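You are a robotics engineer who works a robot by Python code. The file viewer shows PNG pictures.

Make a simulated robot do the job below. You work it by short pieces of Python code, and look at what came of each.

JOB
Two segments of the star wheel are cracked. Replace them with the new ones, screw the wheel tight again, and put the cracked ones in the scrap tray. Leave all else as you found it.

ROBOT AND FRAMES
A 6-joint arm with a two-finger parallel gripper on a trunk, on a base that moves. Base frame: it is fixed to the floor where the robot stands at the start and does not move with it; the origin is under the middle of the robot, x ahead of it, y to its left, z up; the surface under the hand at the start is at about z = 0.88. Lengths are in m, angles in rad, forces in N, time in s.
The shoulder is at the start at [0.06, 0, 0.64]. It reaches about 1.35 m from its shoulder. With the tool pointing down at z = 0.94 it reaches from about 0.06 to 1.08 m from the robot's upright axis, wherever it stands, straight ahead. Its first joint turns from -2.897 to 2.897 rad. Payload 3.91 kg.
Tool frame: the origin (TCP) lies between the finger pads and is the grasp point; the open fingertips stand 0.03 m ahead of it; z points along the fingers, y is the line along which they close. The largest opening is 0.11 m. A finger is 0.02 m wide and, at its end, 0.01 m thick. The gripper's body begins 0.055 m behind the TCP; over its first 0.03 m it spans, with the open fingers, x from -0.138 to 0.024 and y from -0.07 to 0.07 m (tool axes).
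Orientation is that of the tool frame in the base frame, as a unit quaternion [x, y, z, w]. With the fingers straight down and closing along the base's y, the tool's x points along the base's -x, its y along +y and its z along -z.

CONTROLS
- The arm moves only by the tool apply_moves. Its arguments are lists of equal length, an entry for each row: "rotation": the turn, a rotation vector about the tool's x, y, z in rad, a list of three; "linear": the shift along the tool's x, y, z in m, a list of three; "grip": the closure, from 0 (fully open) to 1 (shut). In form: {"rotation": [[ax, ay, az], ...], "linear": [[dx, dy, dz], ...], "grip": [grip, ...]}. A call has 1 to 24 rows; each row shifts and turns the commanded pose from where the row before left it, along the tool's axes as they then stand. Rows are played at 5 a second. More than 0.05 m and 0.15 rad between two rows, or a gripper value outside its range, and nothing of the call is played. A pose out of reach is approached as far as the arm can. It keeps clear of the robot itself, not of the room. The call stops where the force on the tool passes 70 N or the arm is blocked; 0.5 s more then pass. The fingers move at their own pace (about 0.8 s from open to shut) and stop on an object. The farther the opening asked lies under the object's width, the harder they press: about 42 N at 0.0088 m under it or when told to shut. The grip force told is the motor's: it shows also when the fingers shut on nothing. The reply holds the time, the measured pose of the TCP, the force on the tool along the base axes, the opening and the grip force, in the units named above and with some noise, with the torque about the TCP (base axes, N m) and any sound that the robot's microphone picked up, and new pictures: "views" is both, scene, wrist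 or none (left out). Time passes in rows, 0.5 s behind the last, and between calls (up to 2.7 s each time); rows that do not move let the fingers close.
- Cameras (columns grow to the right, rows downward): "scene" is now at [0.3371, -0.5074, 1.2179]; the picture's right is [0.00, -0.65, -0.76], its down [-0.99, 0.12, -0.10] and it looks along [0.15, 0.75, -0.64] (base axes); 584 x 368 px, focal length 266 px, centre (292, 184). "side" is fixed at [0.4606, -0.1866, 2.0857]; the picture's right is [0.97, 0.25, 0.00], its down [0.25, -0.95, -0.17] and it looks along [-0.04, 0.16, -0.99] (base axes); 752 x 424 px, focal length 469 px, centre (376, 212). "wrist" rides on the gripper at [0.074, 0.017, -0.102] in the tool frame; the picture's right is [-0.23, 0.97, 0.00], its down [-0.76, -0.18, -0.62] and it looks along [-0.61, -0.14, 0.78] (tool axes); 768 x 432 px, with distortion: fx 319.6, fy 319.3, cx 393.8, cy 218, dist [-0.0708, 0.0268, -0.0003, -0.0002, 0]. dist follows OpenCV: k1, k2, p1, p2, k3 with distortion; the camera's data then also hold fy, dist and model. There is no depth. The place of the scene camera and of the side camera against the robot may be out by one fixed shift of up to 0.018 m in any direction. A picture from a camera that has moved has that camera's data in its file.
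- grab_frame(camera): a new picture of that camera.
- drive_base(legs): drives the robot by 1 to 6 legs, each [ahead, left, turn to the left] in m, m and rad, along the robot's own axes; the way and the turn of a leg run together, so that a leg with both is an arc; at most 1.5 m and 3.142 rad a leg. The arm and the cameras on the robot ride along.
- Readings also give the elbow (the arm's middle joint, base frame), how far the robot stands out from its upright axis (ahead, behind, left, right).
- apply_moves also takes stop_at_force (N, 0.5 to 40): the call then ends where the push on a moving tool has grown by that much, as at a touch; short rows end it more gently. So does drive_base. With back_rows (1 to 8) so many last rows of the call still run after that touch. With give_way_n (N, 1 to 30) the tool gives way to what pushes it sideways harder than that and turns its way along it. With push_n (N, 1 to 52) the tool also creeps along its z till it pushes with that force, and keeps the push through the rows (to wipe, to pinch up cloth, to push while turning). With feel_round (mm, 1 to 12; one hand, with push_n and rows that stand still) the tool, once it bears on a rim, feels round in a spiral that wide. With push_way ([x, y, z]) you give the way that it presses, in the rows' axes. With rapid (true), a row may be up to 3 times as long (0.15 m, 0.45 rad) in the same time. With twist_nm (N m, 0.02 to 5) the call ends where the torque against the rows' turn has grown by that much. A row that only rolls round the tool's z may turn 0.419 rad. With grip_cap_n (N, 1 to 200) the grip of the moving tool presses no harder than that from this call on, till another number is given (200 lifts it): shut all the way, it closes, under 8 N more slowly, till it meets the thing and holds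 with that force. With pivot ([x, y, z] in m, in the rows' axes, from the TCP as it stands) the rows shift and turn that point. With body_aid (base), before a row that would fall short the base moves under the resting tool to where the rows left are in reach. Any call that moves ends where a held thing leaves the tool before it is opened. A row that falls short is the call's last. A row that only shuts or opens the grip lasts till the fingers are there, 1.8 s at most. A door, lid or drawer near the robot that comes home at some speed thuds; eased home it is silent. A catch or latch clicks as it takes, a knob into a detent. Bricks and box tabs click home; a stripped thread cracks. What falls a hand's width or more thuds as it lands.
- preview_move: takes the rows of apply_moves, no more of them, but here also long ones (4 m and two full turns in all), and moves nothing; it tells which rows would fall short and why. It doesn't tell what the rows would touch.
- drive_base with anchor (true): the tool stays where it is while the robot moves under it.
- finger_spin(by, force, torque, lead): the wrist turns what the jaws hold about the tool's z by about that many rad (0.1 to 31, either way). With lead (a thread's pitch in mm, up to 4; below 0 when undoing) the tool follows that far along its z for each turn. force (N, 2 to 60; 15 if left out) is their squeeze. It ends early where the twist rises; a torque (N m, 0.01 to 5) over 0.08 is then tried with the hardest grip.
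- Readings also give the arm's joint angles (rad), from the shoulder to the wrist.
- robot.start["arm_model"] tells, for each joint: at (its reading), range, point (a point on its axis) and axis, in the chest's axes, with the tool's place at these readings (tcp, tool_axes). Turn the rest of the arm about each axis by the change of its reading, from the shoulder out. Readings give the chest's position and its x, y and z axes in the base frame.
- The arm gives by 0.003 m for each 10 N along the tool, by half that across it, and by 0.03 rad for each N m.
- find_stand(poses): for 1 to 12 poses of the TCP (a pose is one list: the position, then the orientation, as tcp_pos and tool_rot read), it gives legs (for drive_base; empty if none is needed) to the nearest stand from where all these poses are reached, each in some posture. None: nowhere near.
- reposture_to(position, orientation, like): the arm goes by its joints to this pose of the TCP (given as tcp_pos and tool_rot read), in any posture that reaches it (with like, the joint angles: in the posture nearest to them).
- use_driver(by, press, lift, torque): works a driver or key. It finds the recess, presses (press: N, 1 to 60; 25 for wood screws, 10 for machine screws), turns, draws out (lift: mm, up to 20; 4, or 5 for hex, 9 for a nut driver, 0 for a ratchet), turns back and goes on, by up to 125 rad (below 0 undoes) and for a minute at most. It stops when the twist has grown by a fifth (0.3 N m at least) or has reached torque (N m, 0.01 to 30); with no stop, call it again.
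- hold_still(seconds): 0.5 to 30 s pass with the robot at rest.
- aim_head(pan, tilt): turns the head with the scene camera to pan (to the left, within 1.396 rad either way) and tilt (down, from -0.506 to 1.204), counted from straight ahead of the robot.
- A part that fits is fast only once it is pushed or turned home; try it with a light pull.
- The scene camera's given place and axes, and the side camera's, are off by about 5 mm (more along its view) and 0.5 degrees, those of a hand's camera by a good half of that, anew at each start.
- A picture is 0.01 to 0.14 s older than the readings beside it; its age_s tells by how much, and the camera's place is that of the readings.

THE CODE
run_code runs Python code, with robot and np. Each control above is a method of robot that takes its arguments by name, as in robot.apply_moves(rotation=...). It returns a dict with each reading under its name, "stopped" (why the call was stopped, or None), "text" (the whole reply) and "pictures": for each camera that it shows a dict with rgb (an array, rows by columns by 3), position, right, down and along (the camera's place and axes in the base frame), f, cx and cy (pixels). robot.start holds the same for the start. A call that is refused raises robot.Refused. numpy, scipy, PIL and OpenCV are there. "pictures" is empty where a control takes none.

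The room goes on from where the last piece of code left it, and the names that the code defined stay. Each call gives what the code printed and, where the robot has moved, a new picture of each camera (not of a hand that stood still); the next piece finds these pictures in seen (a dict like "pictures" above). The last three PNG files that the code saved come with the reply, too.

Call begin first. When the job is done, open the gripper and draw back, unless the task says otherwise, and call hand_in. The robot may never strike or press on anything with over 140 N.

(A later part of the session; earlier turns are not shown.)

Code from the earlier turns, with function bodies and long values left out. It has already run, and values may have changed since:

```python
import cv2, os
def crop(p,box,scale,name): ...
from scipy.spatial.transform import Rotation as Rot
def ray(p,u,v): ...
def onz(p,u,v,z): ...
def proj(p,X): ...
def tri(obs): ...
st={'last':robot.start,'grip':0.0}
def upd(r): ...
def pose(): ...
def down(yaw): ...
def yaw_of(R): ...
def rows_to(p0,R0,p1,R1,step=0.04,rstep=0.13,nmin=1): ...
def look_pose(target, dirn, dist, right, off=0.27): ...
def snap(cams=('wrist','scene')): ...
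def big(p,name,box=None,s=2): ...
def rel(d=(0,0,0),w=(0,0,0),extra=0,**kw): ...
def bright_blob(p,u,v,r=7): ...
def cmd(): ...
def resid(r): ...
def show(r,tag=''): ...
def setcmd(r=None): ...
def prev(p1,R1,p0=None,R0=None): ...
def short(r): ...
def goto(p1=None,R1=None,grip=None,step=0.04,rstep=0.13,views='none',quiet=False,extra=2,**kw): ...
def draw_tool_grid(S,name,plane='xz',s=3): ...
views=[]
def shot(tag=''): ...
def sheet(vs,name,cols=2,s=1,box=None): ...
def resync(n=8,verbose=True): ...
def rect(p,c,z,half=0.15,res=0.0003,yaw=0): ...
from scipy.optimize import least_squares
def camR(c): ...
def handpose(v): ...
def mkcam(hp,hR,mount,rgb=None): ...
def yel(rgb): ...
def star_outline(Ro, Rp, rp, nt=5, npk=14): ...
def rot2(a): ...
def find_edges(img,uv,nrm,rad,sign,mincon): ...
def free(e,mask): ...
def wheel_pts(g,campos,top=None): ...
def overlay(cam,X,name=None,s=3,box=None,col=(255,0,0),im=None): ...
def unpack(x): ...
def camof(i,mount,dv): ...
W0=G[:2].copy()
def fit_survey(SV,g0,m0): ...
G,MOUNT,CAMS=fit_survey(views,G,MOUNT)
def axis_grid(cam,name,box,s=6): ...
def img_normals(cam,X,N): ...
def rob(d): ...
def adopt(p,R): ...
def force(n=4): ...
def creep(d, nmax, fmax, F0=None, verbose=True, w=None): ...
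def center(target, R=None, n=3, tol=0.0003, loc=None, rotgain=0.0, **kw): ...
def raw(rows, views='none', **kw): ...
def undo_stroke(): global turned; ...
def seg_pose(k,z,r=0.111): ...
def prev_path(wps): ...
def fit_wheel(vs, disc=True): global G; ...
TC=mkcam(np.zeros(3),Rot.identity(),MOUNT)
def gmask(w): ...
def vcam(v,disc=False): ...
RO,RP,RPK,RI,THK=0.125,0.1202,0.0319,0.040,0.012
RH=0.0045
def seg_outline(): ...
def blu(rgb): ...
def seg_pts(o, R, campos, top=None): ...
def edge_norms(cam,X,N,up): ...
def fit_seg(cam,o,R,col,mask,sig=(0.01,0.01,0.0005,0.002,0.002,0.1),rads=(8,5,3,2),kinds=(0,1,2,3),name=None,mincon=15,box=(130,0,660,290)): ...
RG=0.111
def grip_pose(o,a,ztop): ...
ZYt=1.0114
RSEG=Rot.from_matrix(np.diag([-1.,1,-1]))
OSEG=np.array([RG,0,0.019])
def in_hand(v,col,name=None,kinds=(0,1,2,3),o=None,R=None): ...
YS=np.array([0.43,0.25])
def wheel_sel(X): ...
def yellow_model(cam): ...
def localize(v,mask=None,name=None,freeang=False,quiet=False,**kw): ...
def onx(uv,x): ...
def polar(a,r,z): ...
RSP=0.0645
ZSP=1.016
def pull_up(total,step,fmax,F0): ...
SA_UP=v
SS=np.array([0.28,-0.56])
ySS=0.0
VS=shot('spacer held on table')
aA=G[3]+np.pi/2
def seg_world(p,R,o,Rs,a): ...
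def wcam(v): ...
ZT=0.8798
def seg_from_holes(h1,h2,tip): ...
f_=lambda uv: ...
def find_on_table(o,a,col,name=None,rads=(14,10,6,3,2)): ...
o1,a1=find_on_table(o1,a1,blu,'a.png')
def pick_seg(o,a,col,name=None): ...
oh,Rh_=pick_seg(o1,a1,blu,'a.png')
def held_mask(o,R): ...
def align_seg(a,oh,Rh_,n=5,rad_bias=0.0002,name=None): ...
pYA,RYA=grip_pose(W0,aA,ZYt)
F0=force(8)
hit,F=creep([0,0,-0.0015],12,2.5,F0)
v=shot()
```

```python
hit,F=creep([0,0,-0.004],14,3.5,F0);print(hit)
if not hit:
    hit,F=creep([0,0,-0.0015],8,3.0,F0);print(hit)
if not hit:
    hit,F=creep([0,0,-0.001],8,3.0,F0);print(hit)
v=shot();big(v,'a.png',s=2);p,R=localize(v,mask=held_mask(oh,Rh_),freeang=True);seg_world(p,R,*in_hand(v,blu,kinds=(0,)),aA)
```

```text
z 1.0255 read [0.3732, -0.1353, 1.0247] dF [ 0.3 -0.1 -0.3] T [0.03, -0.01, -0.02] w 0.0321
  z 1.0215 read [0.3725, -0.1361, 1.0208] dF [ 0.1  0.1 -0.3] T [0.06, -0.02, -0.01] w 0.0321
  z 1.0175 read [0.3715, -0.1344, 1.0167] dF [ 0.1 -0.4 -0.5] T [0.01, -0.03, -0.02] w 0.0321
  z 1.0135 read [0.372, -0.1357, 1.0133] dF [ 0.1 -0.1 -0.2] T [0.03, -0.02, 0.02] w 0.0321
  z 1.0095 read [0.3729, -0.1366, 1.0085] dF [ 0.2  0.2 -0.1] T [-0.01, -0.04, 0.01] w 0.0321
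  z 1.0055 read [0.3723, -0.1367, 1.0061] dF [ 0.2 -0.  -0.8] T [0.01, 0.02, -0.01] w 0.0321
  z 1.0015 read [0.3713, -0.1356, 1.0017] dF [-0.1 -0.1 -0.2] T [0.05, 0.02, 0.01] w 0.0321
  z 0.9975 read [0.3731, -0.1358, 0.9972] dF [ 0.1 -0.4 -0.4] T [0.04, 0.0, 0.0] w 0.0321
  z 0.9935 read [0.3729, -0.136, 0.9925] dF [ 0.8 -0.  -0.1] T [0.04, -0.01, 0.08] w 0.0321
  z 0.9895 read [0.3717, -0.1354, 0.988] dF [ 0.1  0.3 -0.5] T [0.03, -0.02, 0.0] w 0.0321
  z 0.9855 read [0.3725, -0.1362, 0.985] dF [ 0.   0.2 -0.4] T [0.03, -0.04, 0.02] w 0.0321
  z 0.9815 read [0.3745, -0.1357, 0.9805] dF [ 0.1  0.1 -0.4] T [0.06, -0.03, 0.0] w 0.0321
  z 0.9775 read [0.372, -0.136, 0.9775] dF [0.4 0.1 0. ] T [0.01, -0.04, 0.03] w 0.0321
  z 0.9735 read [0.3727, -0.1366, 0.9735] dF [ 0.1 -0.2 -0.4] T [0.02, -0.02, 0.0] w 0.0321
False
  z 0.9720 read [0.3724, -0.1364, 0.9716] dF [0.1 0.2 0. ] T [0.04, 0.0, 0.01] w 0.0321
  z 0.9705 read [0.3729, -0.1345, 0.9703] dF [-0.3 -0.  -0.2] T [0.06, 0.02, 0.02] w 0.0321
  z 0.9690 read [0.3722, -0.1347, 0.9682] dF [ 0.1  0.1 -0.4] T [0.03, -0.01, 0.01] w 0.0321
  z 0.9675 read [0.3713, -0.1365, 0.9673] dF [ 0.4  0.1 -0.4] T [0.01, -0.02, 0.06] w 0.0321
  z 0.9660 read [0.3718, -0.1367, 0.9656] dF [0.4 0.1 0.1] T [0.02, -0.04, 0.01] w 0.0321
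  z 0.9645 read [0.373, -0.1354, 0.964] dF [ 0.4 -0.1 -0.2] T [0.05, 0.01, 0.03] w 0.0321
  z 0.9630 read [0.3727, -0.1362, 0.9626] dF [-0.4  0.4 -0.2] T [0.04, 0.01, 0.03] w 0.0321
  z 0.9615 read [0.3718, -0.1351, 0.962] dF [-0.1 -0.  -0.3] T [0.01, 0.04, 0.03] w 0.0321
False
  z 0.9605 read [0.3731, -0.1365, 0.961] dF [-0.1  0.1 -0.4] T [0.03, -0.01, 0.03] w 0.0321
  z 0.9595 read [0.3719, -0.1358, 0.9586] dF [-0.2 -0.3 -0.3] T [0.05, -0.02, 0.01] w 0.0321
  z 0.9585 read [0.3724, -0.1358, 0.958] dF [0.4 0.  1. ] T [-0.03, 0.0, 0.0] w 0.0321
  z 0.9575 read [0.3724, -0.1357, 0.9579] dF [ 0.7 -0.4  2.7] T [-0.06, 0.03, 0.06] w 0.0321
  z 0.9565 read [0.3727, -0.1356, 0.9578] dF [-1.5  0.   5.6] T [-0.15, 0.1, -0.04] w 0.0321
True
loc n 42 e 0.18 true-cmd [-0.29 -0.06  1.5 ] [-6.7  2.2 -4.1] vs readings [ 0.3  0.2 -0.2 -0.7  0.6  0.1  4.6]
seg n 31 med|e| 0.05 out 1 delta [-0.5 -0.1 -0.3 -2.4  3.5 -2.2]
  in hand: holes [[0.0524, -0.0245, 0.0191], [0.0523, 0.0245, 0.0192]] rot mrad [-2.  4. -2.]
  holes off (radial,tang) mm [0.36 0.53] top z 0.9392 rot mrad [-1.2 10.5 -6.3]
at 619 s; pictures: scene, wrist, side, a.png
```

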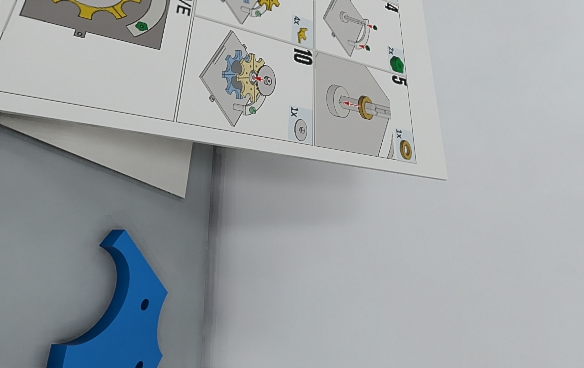

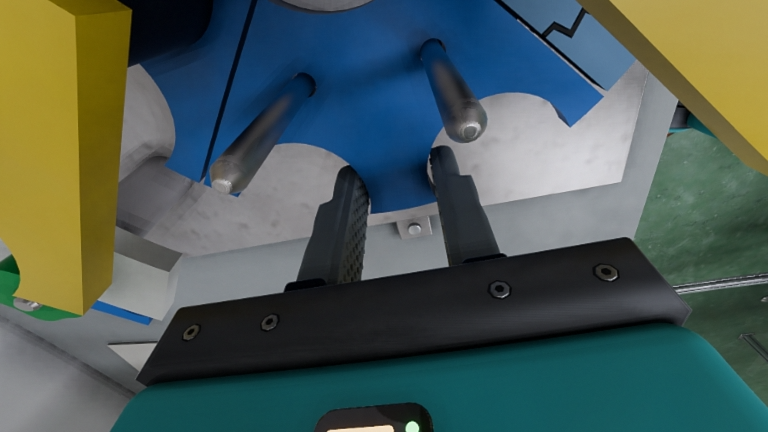

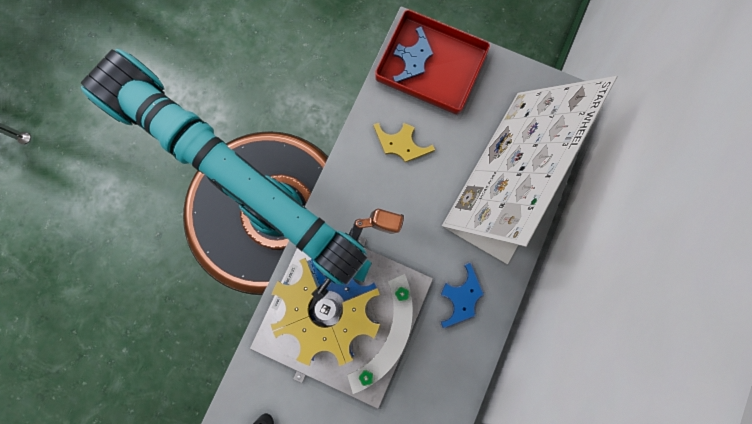

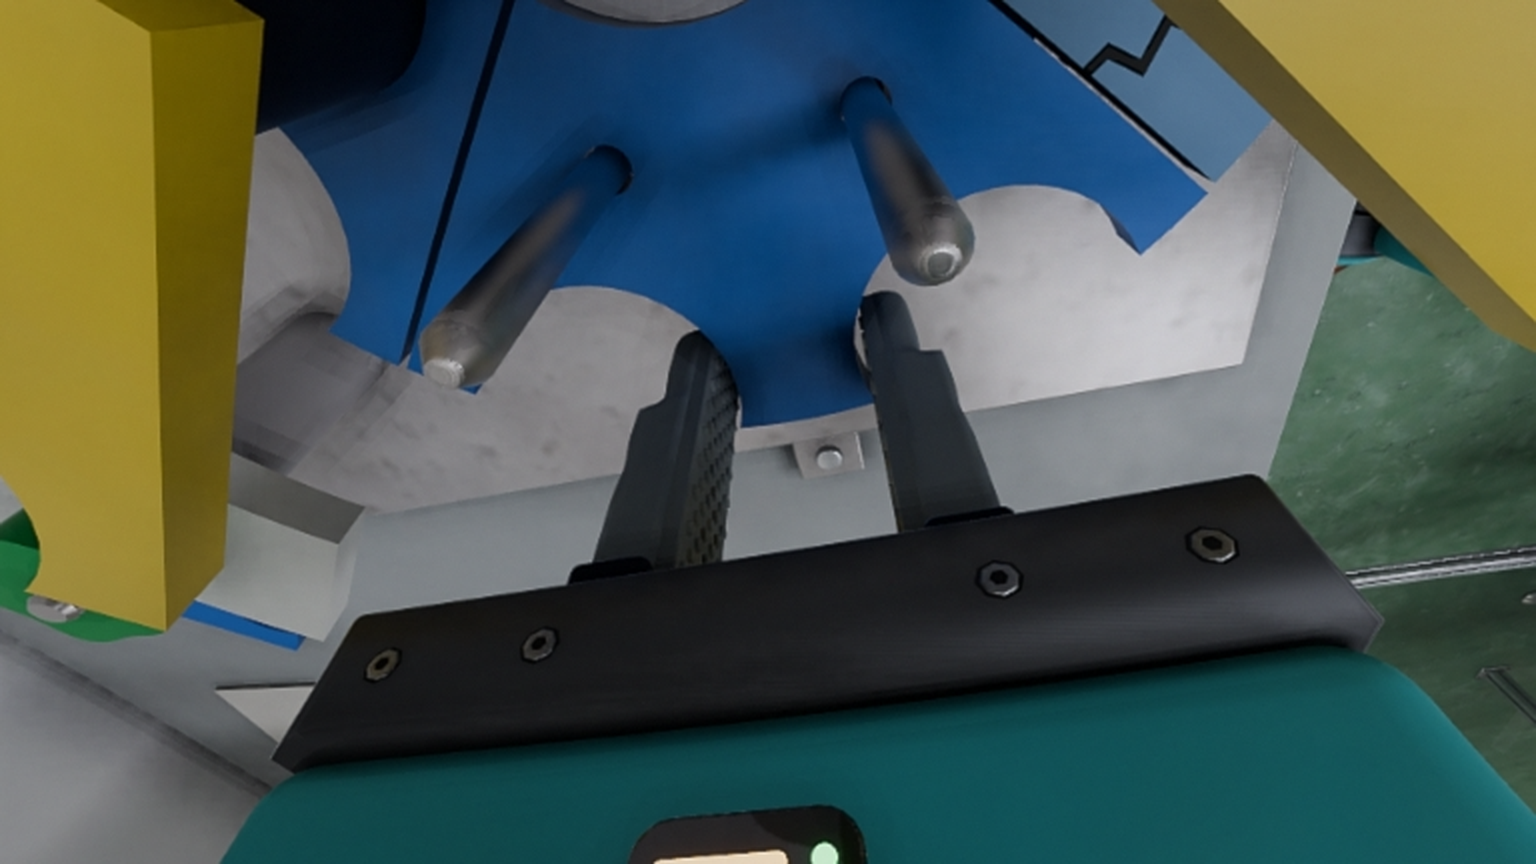

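```python
r=goto(cmd()[0]+[0,0,0.0018],quiet=True)
r=goto(grip=0.55,extra=3)
r=goto(cmd()[0]+[0,0,0.03],step=0.006,quiet=True)
r=goto(np.r_[cmd()[0][:2],1.06],step=0.02,quiet=True)
def check_blue(a,name=None):
    v=shot();p,R=localize(v,freeang=True);cam=mkcam(p,R,MOUNT,v['rgb'])
    o,Rs=fit_seg(cam,np.r_[W0,G[2]-0.072],Rot.from_euler('z',a),blu,gmask(v['w']),sig=(0.001,0.001,0.002,0.02,0.02,0.02),rads=(4,3,2),kinds=(0,),name=name)
    print('  blue',o,Rs.as_euler('xyz'),a)
check_blue(aA)
r=goto(np.r_[cmd()[0][:2],1.15],quiet=True)
# spacer model: origin at the middle of its top, x radial (short axis), z up
EA,EB,EH=0.0237,0.0358,0.060
t_=np.linspace(0,2*np.pi,64,endpoint=False)
EP=np.c_[EA*np.cos(t_),EB*np.sin(t_),0*t_];EN=np.c_[np.cos(t_)/EA,np.sin(t_)/EB,0*t_];EN/=np.linalg.norm(EN,axis=1)[:,None]
t2=np.linspace(0,2*np.pi,16,endpoint=False);HN=-np.c_[np.cos(t2),np.sin(t2),0*t2]
EP=np.r_[EP,[0,0.0245,0]-RH*HN,[0,-0.0245,0]-RH*HN];EN=np.r_[EN,HN,HN];EK=np.r_[np.zeros(64),np.ones(32)]
def fit_spacer(cam,o,R,mask,sig,rads=(10,6,3,2),name=None):
    I=-np.sqrt(cam['rgb'].astype(float).mean(2)+4)*16;x=np.zeros(6)
    ps=lambda x:(o+R.apply(x[:3]),R*Rot.from_rotvec(x[3:]))
    for rad in rads:
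        o1,R1=ps(x);X=o1+R1.apply(EP);N=R1.apply(EN);up=R1.apply([0,0,1.])
        top=(((cam['position']-X)*N).sum(1)<0)|(EK==1);L=EP-np.outer(~top,[0,0,EH]);X=o1+R1.apply(L)
        uv,nn=edge_norms(cam,X,N,up);nn[EK==1]*=-1
        e,ok=find_edges(I,uv,nn,rad,-1,10);ok&=free(e,mask)&free(uv,mask)&((EK==0)|(rad<4))
        res=lambda x:((proj(cam,ps(x)[0]+ps(x)[1].apply(L[ok]))-e[ok])*nn[ok]).sum(1)
        x=least_squares(lambda x:np.r_[rob(res(x)/(0.4 if rad<5 else 2)),x/np.array(sig)],x,x_scale=1e-3).x
    d=res(x);print('spacer n',ok.sum(),'med|e| %.2f'%np.median(abs(d)),'out',(abs(d)>1).sum(),'delta',(x*1000).round(1))
    if name:
        X=ps(x)[0]+ps(x)[1].apply(L);im=overlay(cam,X[~ok],s=4,col=(0,255,0));overlay(cam,X[ok],name,4,(270,40,530,260),im=im)
    return ps(x)
OSP=np.array([RSP-0.0591,0,ZSP-0.9994])
def sp_in_hand(v,dz=0,name=None,tilt=0.02):
    cam=dict(TC);cam['rgb']=v['rgb'];o,R=fit_spacer(cam,OSP+[0,0,dz],RSEG,gmask(v['w']),(0.004,0.004,0.002,tilt,tilt,0.1),name=name)
    print('  top',o,'bottom',o+R.apply([0,0,-EH]),'rot',((RSEG.inv()*R).as_rotvec()*1000).round(0));return o,R
sp_in_hand(SA_UP,name='b.png');sp_in_hand(VS)
r=goto([*SS,1.15],down(ySS),grip=0.2)
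r=goto([*SS,0.977],step=0.025)
v=shot();sp_in_hand(v,0.021,'a.png',0.004)
```

```text
t 621.0 p [ 0.3734 -0.136   0.9586] yaw 1.418 dp [ 0.5 -1.6  0.3] dr [-3.  0. -4.] F [0.01, 0.1, 0.03] T [0.01, -0.01, 0.03] w 0.049 gf 0.0 
loc n 70 e 0.32 true-cmd [-0.15 -0.47 -1.63] [-2.2 -0.4 -3.1] vs readings [-0.   0.6 -0.  -0.6 -1.2 -0.1  5.3]
seg n 61 med|e| 0.06 out 0 delta [-0.4  0.4  0.   1.4  4.5 -3.4]
  blue [ 0.3556 -0.2456  0.9393] [0.0014 0.0045 1.4185] 1.4218765992597262
spacer n 75 med|e| 0.10 out 0 delta [ 0.1 -0.1 -0.   4.  -4.1 -3.5]
  top [ 0.0053 -0.0001  0.0166] bottom [0.005  0.0001 0.0766] rot [ 4. -4. -3.]
spacer n 77 med|e| 0.09 out 0 delta [ 0.1 -0.1  0.1  3.3 -3.3 -4.2]
  top [ 0.0053 -0.0001  0.0165] bottom [0.0051 0.0001 0.0765] rot [ 3. -3. -4.]
 t 629.7 p [ 0.2793 -0.5614  1.1495] yaw -0.000 dp [-0.7 -1.4 -0.5] dr [ 0. -2.  0.] F [-0.05, -0.23, 0.19] T [0.0, 0.02, 0.01] w 0.0882 gf 0.1 
 t 631.7 p [ 0.2798 -0.5626  0.9758] yaw -0.000 dp [-0.2 -2.6 -1.2] dr [2. 0. 0.] F [-0.02, -0.36, -1.09] T [0.01, 0.0, -0.01] w 0.0882 gf 0.2 
spacer n 96 med|e| 0.07 out 0 delta [ 1.4  0.5  1.1 -0.2  1.3  1.3]
  top [0.004  0.0005 0.0365] bottom [0.0041 0.0005 0.0965] rot [-0.  1.  1.]
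at 632 s; pictures: scene, wrist, side, b.png, a.png
```

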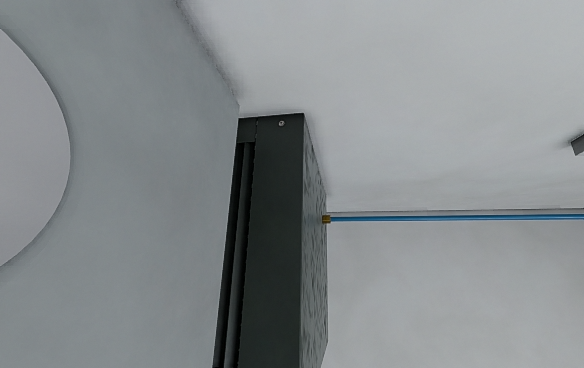

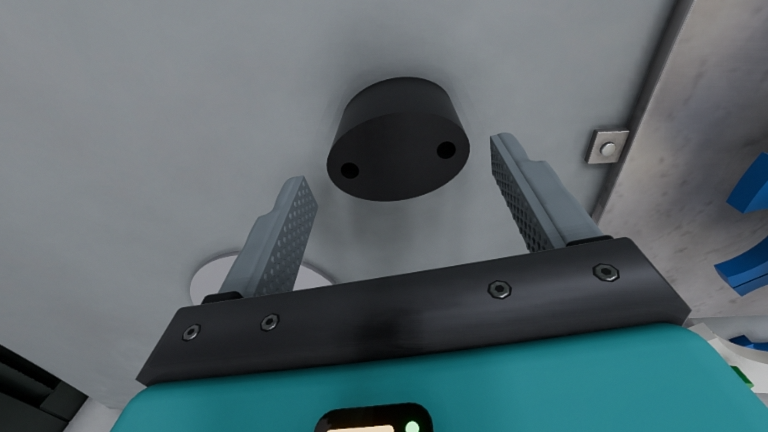

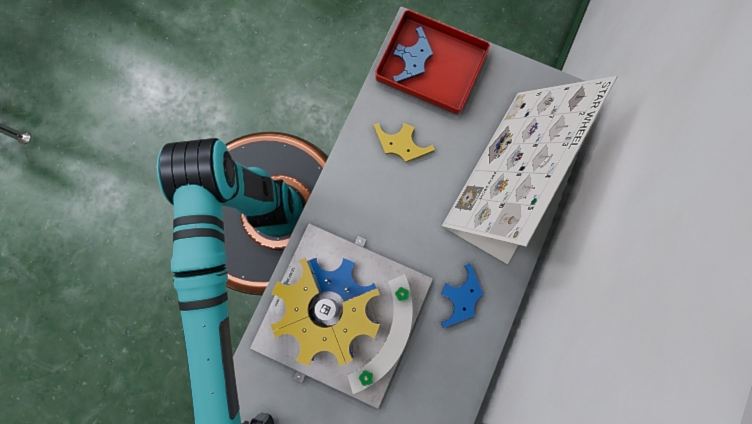

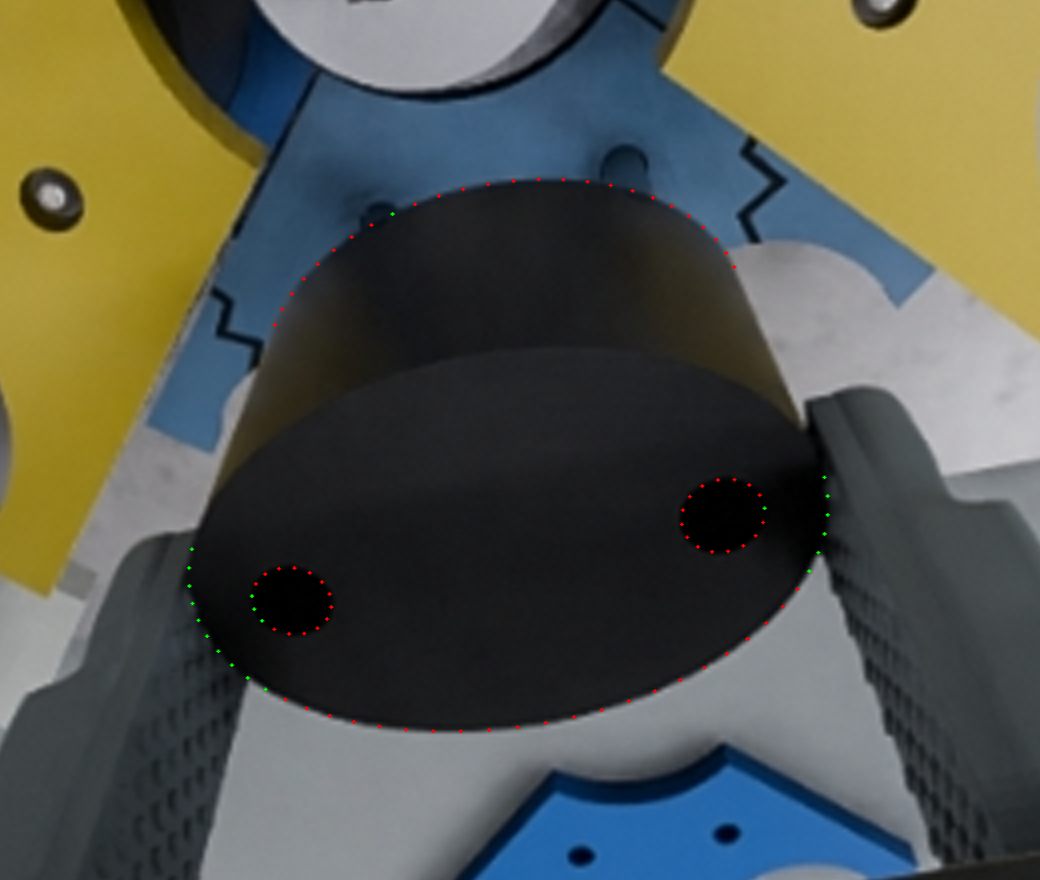

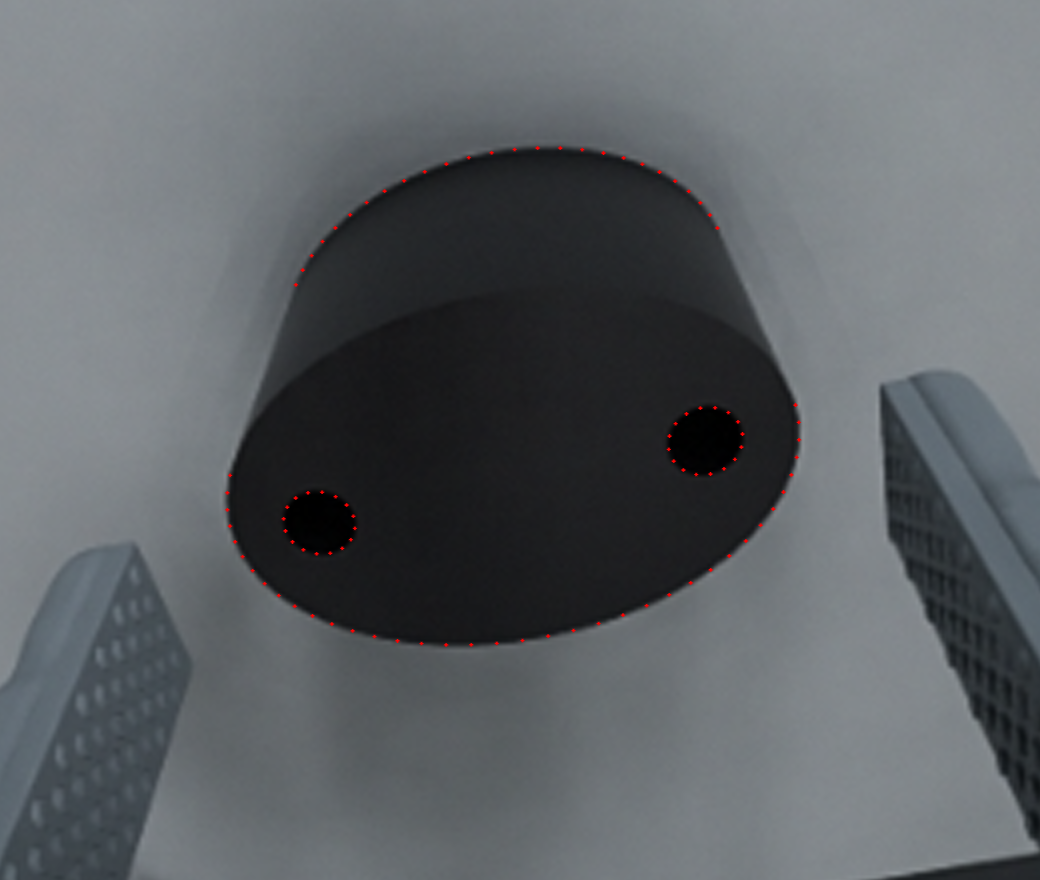

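```python
def pick_spacer(name=None):
    for i in range(3):
        v=shot();o,R=sp_in_hand(v,0.020,tilt=0.004);e=o-OSP;ea=(RSEG.inv()*R).as_rotvec()[2]
        if (np.hypot(e[0],e[1])<0.0006 and abs(ea)<0.006) or i==2: break
        p,Rc=cmd();goto(p+0.8*Rc.apply([e[0],e[1],0]),Rot.from_euler('z',ea if abs(ea)>0.004 else 0)*Rc,quiet=True)
    F0=force(6)
    hit,F=creep([0,0,-e[2]/4],4,2.0,F0,verbose=False);print('  down',hit,F.round(1),st['cp'])
    assert not hit
    goto(grip=0.3,extra=2,quiet=True);r=goto(grip=1.0,extra=6)
    pull_up(0.006,0.003,6,F0)
    goto(cmd()[0]+[0,0,0.04],step=0.01,quiet=True)
    v=shot();return sp_in_hand(v,0,name)
osp,Rsp=pick_spacer()
def sp_mask(o,R):
    m=np.zeros((432,768),np.uint8);X=np.r_[EP[:64],EP[:64]-[0,0,EH]]
    cv2.fillConvexPoly(m,cv2.convexHull(proj(TC,o+R.apply(X)).astype(np.int32)),1);return cv2.dilate(m,np.ones((7,7),np.uint8))
def align_sp(a,o,Rs,n=5,name=None):
    m=sp_mask(o,Rs)
    for i in range(n):
        v=shot();p,R=localize(v,mask=m,freeang=True,name=name);an=a+0.7*v['dth']
        Rw=R*Rs;b=p+R.apply(o+Rs.apply([0,0,-EH]));e=polar(an,0.0592,0)[:2]-b[:2];er=(Rot.from_euler('z',an).inv()*Rw).as_rotvec()
        print('  bottom off',(rot2(-an)@-e*1000).round(2),'z %.4f'%b[2],'rot',(er*1000).round(1))
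        if np.linalg.norm(e)<0.0004 and abs(er[2])<0.006 and np.hypot(*er[:2])<0.005: return True
        if i==n-1: return False
        pc,Rc=cmd();dR=Rot.from_rotvec(-0.8*Rot.from_euler('z',an).apply(np.where(abs(er)>0.003,er,0)))
        goto(pc+np.r_[e*0.8,0]+(dR.apply(p-b)-(p-b)),dR*Rc,quiet=True,extra=3)
r=goto([*SS,1.17],step=0.025,quiet=True)
r=goto(polar(aA,RSP,1.17),down(aA),step=0.03,quiet=True)
r=goto(polar(aA,RSP,1.094),down(aA),step=0.015)
print(align_sp(aA,osp,Rsp,name='a.png'));sp_in_hand(views[-1])
```

```text
spacer n 96 med|e| 0.08 out 0 delta [ 1.4  0.5  0.1 -0.3  1.1  1.3]
  top [0.004  0.0005 0.0365] bottom [0.0041 0.0005 0.0965] rot [-0.  1.  1.]
spacer n 96 med|e| 0.06 out 0 delta [ 0.5  0.5 -0.6  0.1  1.5  0.9]
  top [0.0049 0.0005 0.0372] bottom [0.005  0.0005 0.0972] rot [0. 2. 1.]
spacer n 96 med|e| 0.06 out 0 delta [-0.4 -0.6 -0.3  0.   2.2  1. ]
  top [ 0.0058 -0.0006  0.0369] bottom [ 0.006  -0.0006  0.0969] rot [0. 2. 1.]
  down False [-0.  -0.4 -0.3] [ 0.2815 -0.5592  0.9567]
 t 643.5 p [ 0.2819 -0.5601  0.9562] yaw -0.002 dp [ 0.4 -0.9 -0.5] dr [ 4.  2. -2.] F [0.24, -0.21, 0.79] T [-0.02, -0.04, 0.02] w 0.0713 gf 42.0 
   [0.2814, -0.5612, 0.9574] [-0.2 -0.2 -2. ] [0.0, 0.0, -0.02] 0.0713
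   [0.2807, -0.5612, 0.9624] [-0.1 -0.3 -1.8] [0.03, 0.0, 0.02] 0.0713
spacer n 77 med|e| 0.10 out 0 delta [-1.1 -0.1  0.3 -4.2 -0.4  1.8]
  top [ 0.0065 -0.0001  0.0163] bottom [ 0.0064 -0.0003  0.0763] rot [-4. -0.  2.]
 t 655.3 p [ 0.3647 -0.1823  1.0933] yaw 1.424 dp [-1.2 -0.8 -0.7] dr [0. 6. 2.] F [-0.08, -0.03, -2.59] T [0.04, -0.01, 0.0] w 0.0713 gf 42.1 
loc n 139 e 0.14 true-cmd [-0.71 -1.04 -1.4 ] [0.  2.1 1.6] vs readings [ 0.1 -0.2 -0.7 -0.1 -0.5  0.   6.4]
  bottom off [-2.28  0.14] z 1.0163 rot [-2.1 -0.1 -1.1]
loc n 134 e 0.16 true-cmd [-0.4  -0.83 -0.98] [ 0.7  2.3 -1. ] vs readings [ 0.3  0.1  0.1 -0.6 -1.5  0.1  3.8]
  bottom off [-0.17 -0.1 ] z 1.0167 rot [-1.8 -0.7 -1.8]
True
spacer n 71 med|e| 0.12 out 1 delta [-1.  -0.1  0.2 -3.6  0.   1.5]
  top [ 0.0064 -0.0001  0.0164] bottom [ 0.0064 -0.0003  0.0764] rot [-4.  0.  1.]
at 657 s; pictures: scene, wrist, side, a.png
```

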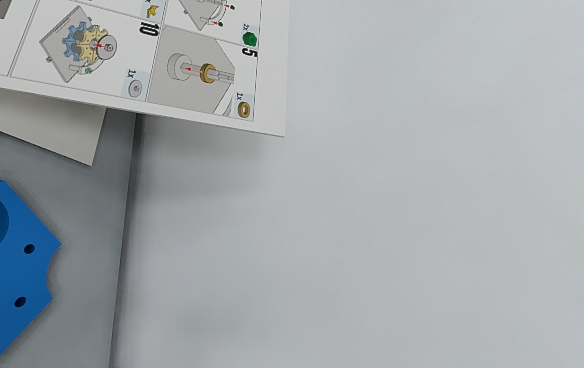

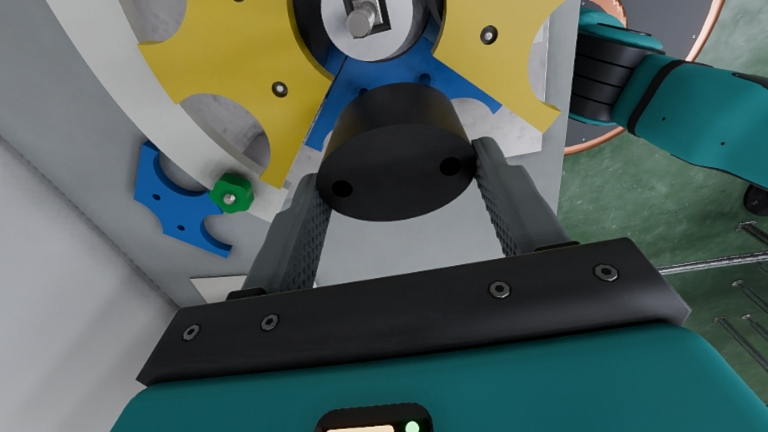

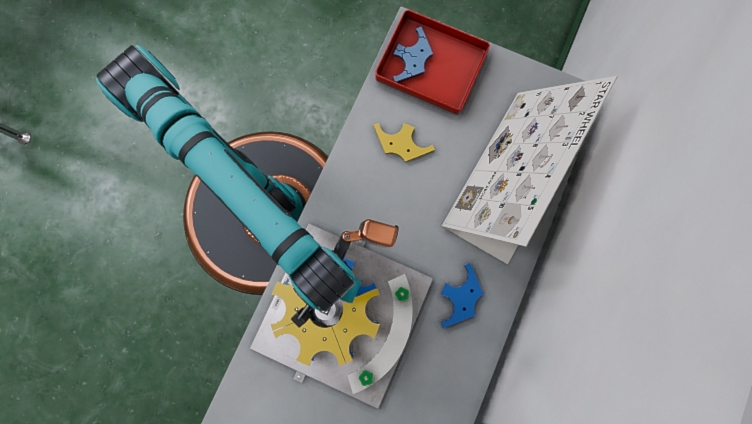

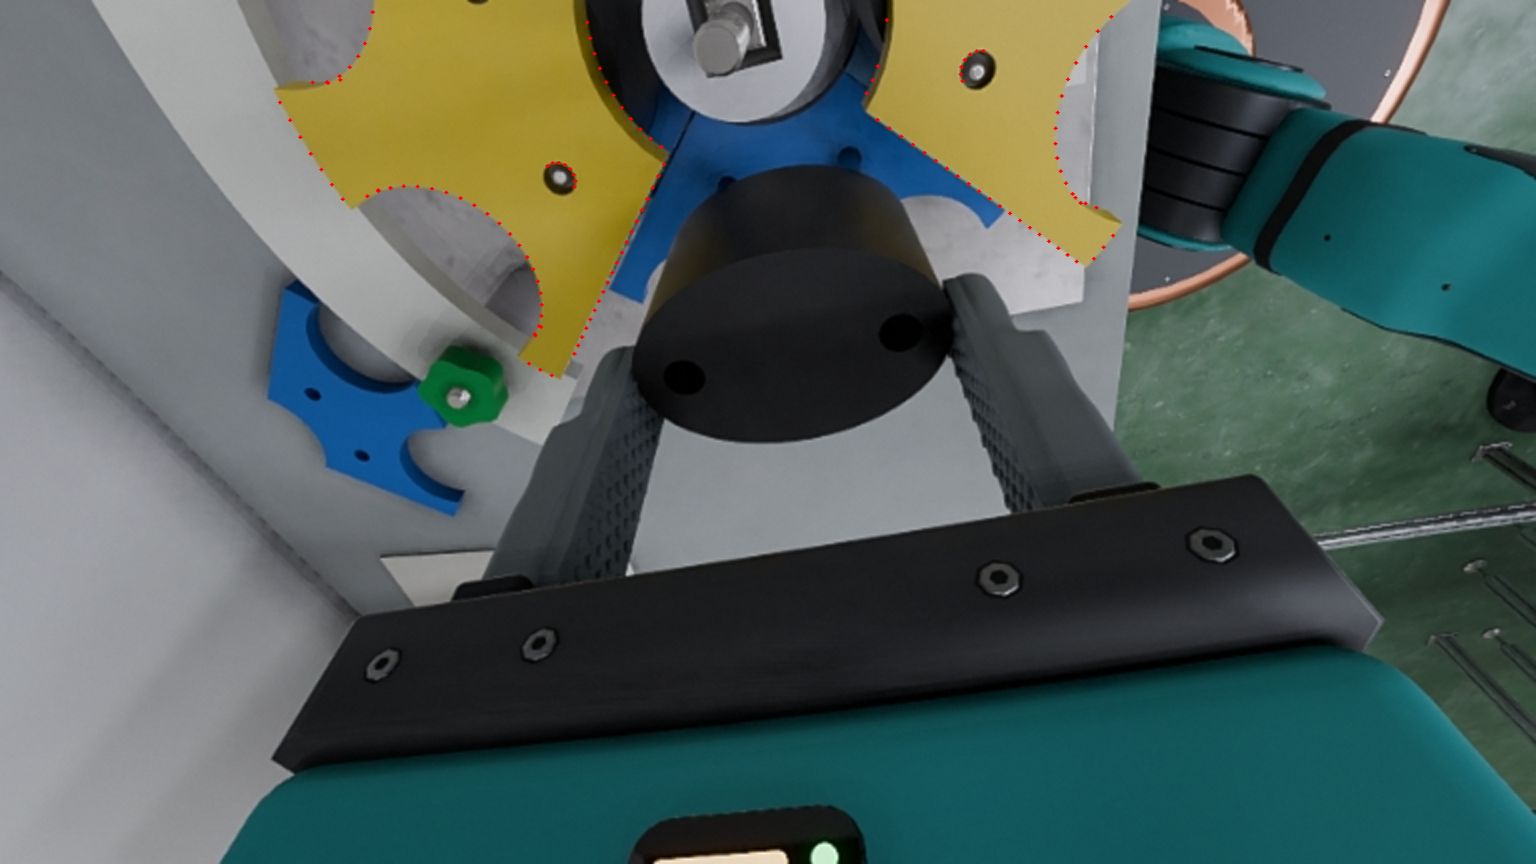

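```python
G[3]+=0.0045;aA=G[3]+np.pi/2
def lower(plan,F0):
    for step,n,fmax in plan:
        hit,F=creep([0,0,-step],n,fmax,F0)
        if hit: return True
    return False
F0=force(8)
hit=lower([(0.0015,10,3.5),(0.004,14,4.0),(0.001,12,4.0)],F0);print(hit)
v=shot();big(v,'a.png',s=2);p,R=localize(v,mask=sp_mask(osp,Rsp),freeang=True);print(p+R.apply(osp))
```

```text
z 1.0925 read [0.3669, -0.1807, 1.091] dF [0.1 0.4 0.1] T [0.0, 0.01, -0.04] w 0.0713
  z 1.0910 read [0.3655, -0.181, 1.09] dF [ 0.  -0.2  0. ] T [0.04, -0.03, 0.01] w 0.0713
  z 1.0895 read [0.3668, -0.182, 1.0892] dF [0.2 0.1 0.3] T [0.05, 0.0, -0.02] w 0.0713
  z 1.0880 read [0.3638, -0.182, 1.086] dF [-0.1  0.1  0.4] T [0.0, -0.04, -0.01] w 0.0713
  z 1.0865 read [0.3646, -0.1811, 1.0851] dF [ 0.2  0.1 -0.2] T [0.03, 0.0, -0.03] w 0.0713
  z 1.0850 read [0.3663, -0.1826, 1.084] dF [ 0.  -0.5 -0. ] T [0.02, 0.01, 0.02] w 0.0713
  z 1.0835 read [0.3658, -0.1815, 1.0823] dF [-0.1 -0.1  0.2] T [0.0, -0.01, 0.03] w 0.0713
  z 1.0820 read [0.3665, -0.182, 1.0808] dF [ 0.  -0.   0.2] T [0.01, -0.01, -0.02] w 0.0713
  z 1.0805 read [0.3648, -0.1821, 1.079] dF [-0.2  0.2  0.2] T [0.04, 0.03, -0.01] w 0.0713
  z 1.0790 read [0.3646, -0.181, 1.0773] dF [0.1 0.  0. ] T [0.0, -0.05, 0.02] w 0.0713
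  z 1.0750 read [0.3663, -0.1818, 1.0733] dF [0.1 0.1 0. ] T [0.02, -0.03, 0.0] w 0.0713
  z 1.0710 read [0.3653, -0.1817, 1.0695] dF [-0.2  0.1  0.1] T [0.01, -0.01, 0.02] w 0.0713
  z 1.0670 read [0.3658, -0.1813, 1.0651] dF [0.2 0.  0.2] T [0.0, -0.01, -0.01] w 0.0713
  z 1.0630 read [0.3644, -0.1822, 1.0618] dF [0.3 0.2 0. ] T [0.02, 0.0, 0.0] w 0.0713
  z 1.0590 read [0.367, -0.1819, 1.0573] dF [-0.2  0.2  0.1] T [0.03, -0.01, -0.01] w 0.0713
  z 1.0550 read [0.3645, -0.1811, 1.0538] dF [0.1 0.4 0. ] T [0.02, 0.0, -0.01] w 0.0713
  z 1.0510 read [0.3659, -0.1813, 1.0497] dF [ 0.   0.3 -0.2] T [-0.04, -0.02, -0.04] w 0.0713
  z 1.0470 read [0.3656, -0.1815, 1.0462] dF [ 0.2  0.1 -0. ] T [-0.03, -0.01, -0.01] w 0.0713
  z 1.0430 read [0.3661, -0.1805, 1.0421] dF [-0.   0.  -0.1] T [0.01, -0.03, 0.01] w 0.0713
  z 1.0390 read [0.3657, -0.1807, 1.0384] dF [-0.   0.1  0.2] T [0.04, 0.0, 0.0] w 0.0713
  z 1.0350 read [0.3651, -0.1817, 1.0335] dF [-0.  -0.1  0. ] T [0.01, 0.02, 0.01] w 0.0713
  z 1.0310 read [0.3656, -0.182, 1.0297] dF [0.  0.1 0.1] T [-0.01, 0.01, 0.02] w 0.0713
  z 1.0270 read [0.3642, -0.1806, 1.0265] dF [ 0.  -0.1  0. ] T [-0.01, 0.0, -0.02] w 0.0713
  z 1.0230 read [0.3652, -0.1821, 1.0218] dF [ 0.1  0.  -0.2] T [-0.01, -0.01, -0.01] w 0.0713
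  z 1.0220 read [0.3666, -0.1811, 1.0223] dF [-0.2  0.1  0.1] T [-0.01, -0.01, 0.02] w 0.0713
  z 1.0210 read [0.366, -0.1807, 1.0205] dF [-0.4  0.5 -0.1] T [0.02, -0.02, 0.01] w 0.0713
  z 1.0200 read [0.365, -0.1804, 1.0188] dF [-0.4  0.2 -0.1] T [0.01, -0.04, 0.01] w 0.0713
  z 1.0190 read [0.3653, -0.1819, 1.0193] dF [-0.  -0.   0.3] T [0.02, -0.01, 0.0] w 0.0713
  z 1.0180 read [0.365, -0.1809, 1.0165] dF [-0.   0.3  0.3] T [0.02, -0.04, 0.03] w 0.0713
  z 1.0170 read [0.365, -0.1814, 1.0161] dF [-0.1  1.2  0.3] T [0.05, 0.0, -0.03] w 0.0713
  z 1.0160 read [0.365, -0.1809, 1.0161] dF [0.6 0.2 1.4] T [-0.02, 0.0, -0.01] w 0.0713
  z 1.0150 read [0.365, -0.1808, 1.016] dF [ 0.2 -0.1  4.9] T [-0.02, 0.02, 0.02] w 0.0713
True
loc n 115 e 0.16 true-cmd [-0.99 -1.19  0.43] [-1.5  2.7  1.1] vs readings [ 1.   0.4 -0.4 -0.9 -1.2  0.2  2.7]
[ 0.3644 -0.1873  0.9992]
at 695 s; pictures: scene, wrist, side, a.png
```

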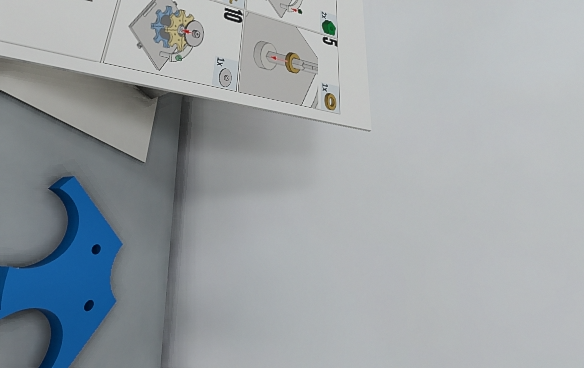

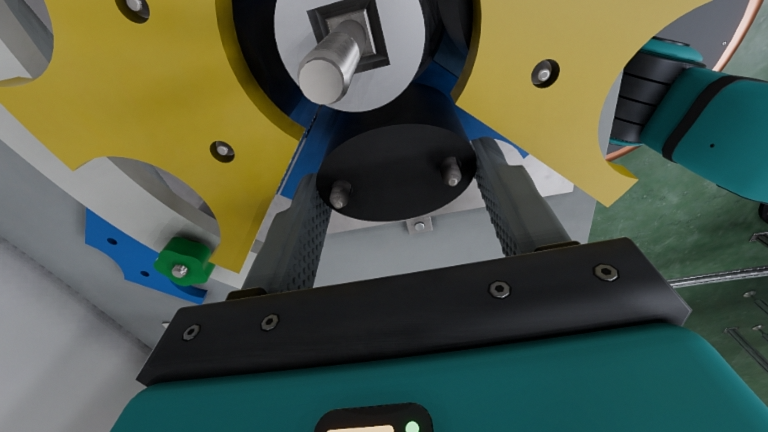

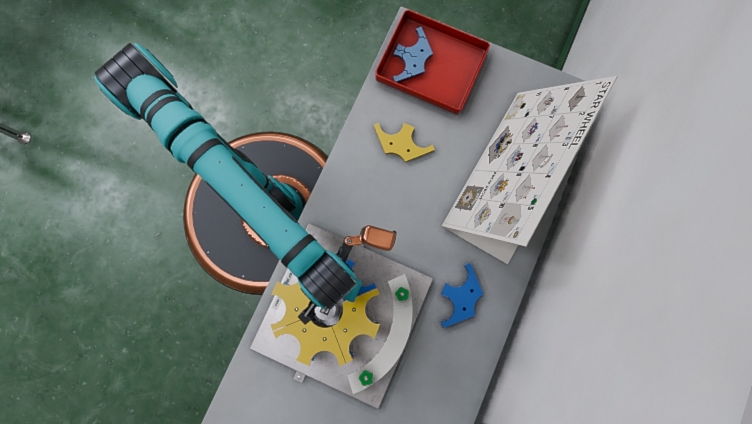

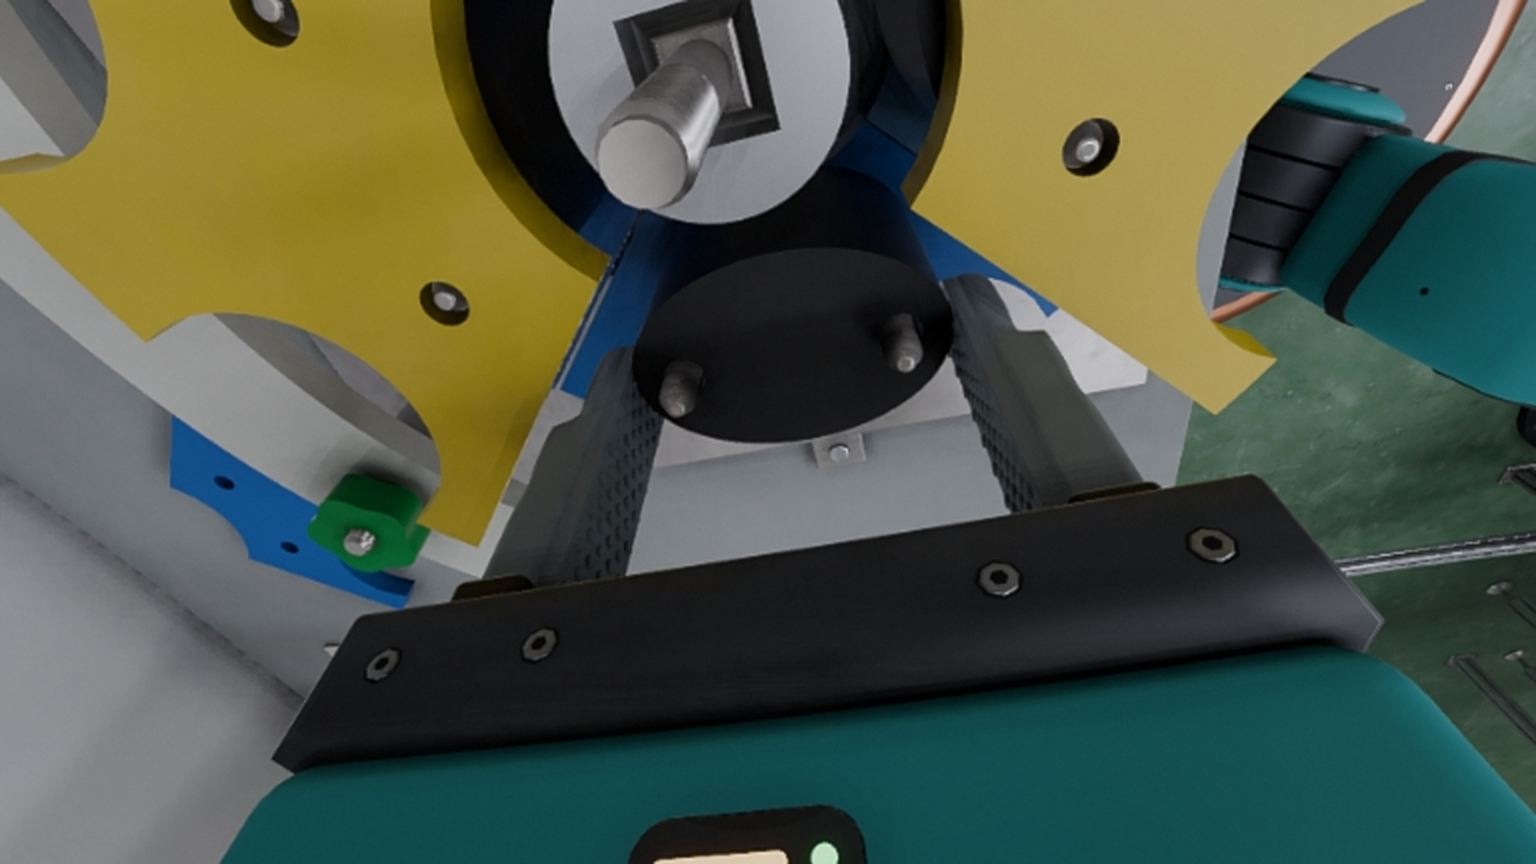

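```python
r=goto(cmd()[0]+[0,0,0.001],quiet=True)
r=goto(grip=0.275,extra=3)
r=goto(cmd()[0]+[0,0,0.035],step=0.005,quiet=True)
r=goto(np.r_[cmd()[0][:2],1.11],step=0.02,quiet=True)
v=shot();localize(v,freeang=True)
aYS=1.4199
oY=YS-RG*np.array([np.cos(aYS),np.sin(aYS)])
r=goto([*YS,1.10],down(aYS),grip=0.55,quiet=True)
r=goto([*YS,0.97],step=0.025)
oY,aYS=find_on_table(oY,aYS,yel)
oh,Rh_=pick_seg(oY,aYS,yel)
pYA,RYA=grip_pose(W0,aA,ZYt)
r=goto(np.r_[cmd()[0][:2],1.09],step=0.025,quiet=True)
r=goto(np.r_[pYA[:2],1.09],RYA,step=0.025,quiet=True)
r=goto(np.r_[pYA[:2],1.0475],RYA,step=0.01)
print(align_seg(aA,oh,Rh_,name='a.png'))
```

```text
t 696.4 p [ 0.3656 -0.1808  1.0158] yaw 1.424 dp [-0.7 -1.1 -0.2] dr [0. 6. 2.] F [0.0, 0.07, 0.3] T [-0.01, -0.02, -0.01] w 0.0804 gf 0.1 
loc n 133 e 0.16 true-cmd [-0.54 -0.63 -0.88] [-0.1  3.4  1.1] vs readings [ 0.2  0.7 -0.5 -0.  -1.2  0.   2.4]
 t 705.1 p [0.4287 0.2487 0.9674] yaw 1.421 dp [-1.3 -1.3 -2.6] dr [-3.  0.  1.] F [0.02, -0.18, -0.57] T [0.02, 0.01, 0.02] w 0.0491 gf 0.0 
seg n 113 med|e| 0.10 out 1 delta [ 0.1  0.2 -1.6  1.2  0.7 -1.3]
   [0.413  0.1404 0.8902] [0.0012 0.0007 1.4186]
seg n 117 med|e| 0.09 out 3 delta [ 1.8 -1.1 -0.5  1.9 -1.1 -2.3]
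  in hand: holes [[0.0501, -0.0255, 0.0356], [0.05, 0.0235, 0.0355]] rot mrad [ 2. -1. -2.]
  grip point in tool [-1.8 -1.1 35.5] yaw err -0.0023
seg n 112 med|e| 0.09 out 5 delta [-0.3  0.3 -0.4  2.6 -1.4 -1.9]
  in hand: holes [[0.0522, -0.0241, 0.0355], [0.0521, 0.0249, 0.0354]] rot mrad [ 3. -1. -2.]
  grip point in tool [ 0.3  0.3 35.4] yaw err -0.0019
  down False [-0.   0.1 -0.1] [0.4312 0.2517 0.9116]
 t 716.8 p [0.4304 0.2498 0.9102] yaw 1.421 dp [-0.8 -1.9 -1.4] dr [-3.  0.  4.] F [0.23, -0.55, 0.24] T [0.0, -0.04, -0.02] w 0.0323 gf 42.1 
   [0.4295, 0.2502, 0.9126] [ 0.1  0.3 -0.4] [0.06, 0.01, -0.01] 0.0323
   [0.4295, 0.2494, 0.9169] [ 0.   0.2 -0.8] [0.0, -0.03, 0.03] 0.0323
seg n 99 med|e| 0.17 out 3 delta [-0.2 -0.1 -0.3  0.5 -3.2 -2. ]
  in hand: holes [[0.0521, -0.0246, 0.0194], [0.052, 0.0244, 0.0194]] rot mrad [ 1. -3. -2.]
 t 727.8 p [ 0.3728 -0.1384  1.0476] yaw 1.429 dp [ 0.5 -3.   0.1] dr [-1.  2.  3.] F [-0.24, 0.31, -1.91] T [0.04, 0.0, 0.0] w 0.0323 gf 42.1 
loc n 38 e 0.11 true-cmd [-0.07 -1.98 -1.46] [-1.7  0.5  4.5] vs readings [-0.2  0.5 -0.8 -0.7 -0.4 -0.1  2. ]
  holes off (radial,tang) mm [-2.16 -0.57] top z 1.0267 rot mrad [ 0.7 -1.5  1.5]
loc n 40 e 0.12 true-cmd [ 0.26 -2.71 -1.45] [-1.4  1.4  4.4] vs readings [ 1.1 -0.1 -0.6 -1.1 -1.1  0.5  2.4]
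  holes off (radial,tang) mm [-0.94 -0.53] top z 1.0267 rot mrad [ 1.7 -1.6  1.2]
loc n 38 e 0.15 true-cmd [ 0.8  -2.52 -1.66] [-2.6  1.9  3.5] vs readings [ 0.3  0.6 -0.3 -0.8 -0.7  0.1  1.3]
  holes off (radial,tang) mm [ 0.21 -0.53] top z 1.0266 rot mrad [ 2.1 -0.4  0.8]
loc n 39 e 0.11 true-cmd [ 0.26 -2.31 -0.72] [-1.7  1.8  3. ] vs readings [ 0.4  0.5 -0.1 -0.9 -0.8  0.1  0.8]
  holes off (radial,tang) mm [0.35 0.5 ] top z 1.0275 rot mrad [ 2.  -1.2  0.6]
loc n 38 e 0.10 true-cmd [-0.11 -2.13 -0.74] [-1.7  1.9  3. ] vs readings [ 0.3  0.5 -0.1 -0.8 -0.7  0.1  0.8]
  holes off (radial,tang) mm [0.35 0.49] top z 1.0275 rot mrad [ 2.2 -1.2  0.6]
False
at 734 s; pictures: scene, wrist, side, a.png
```

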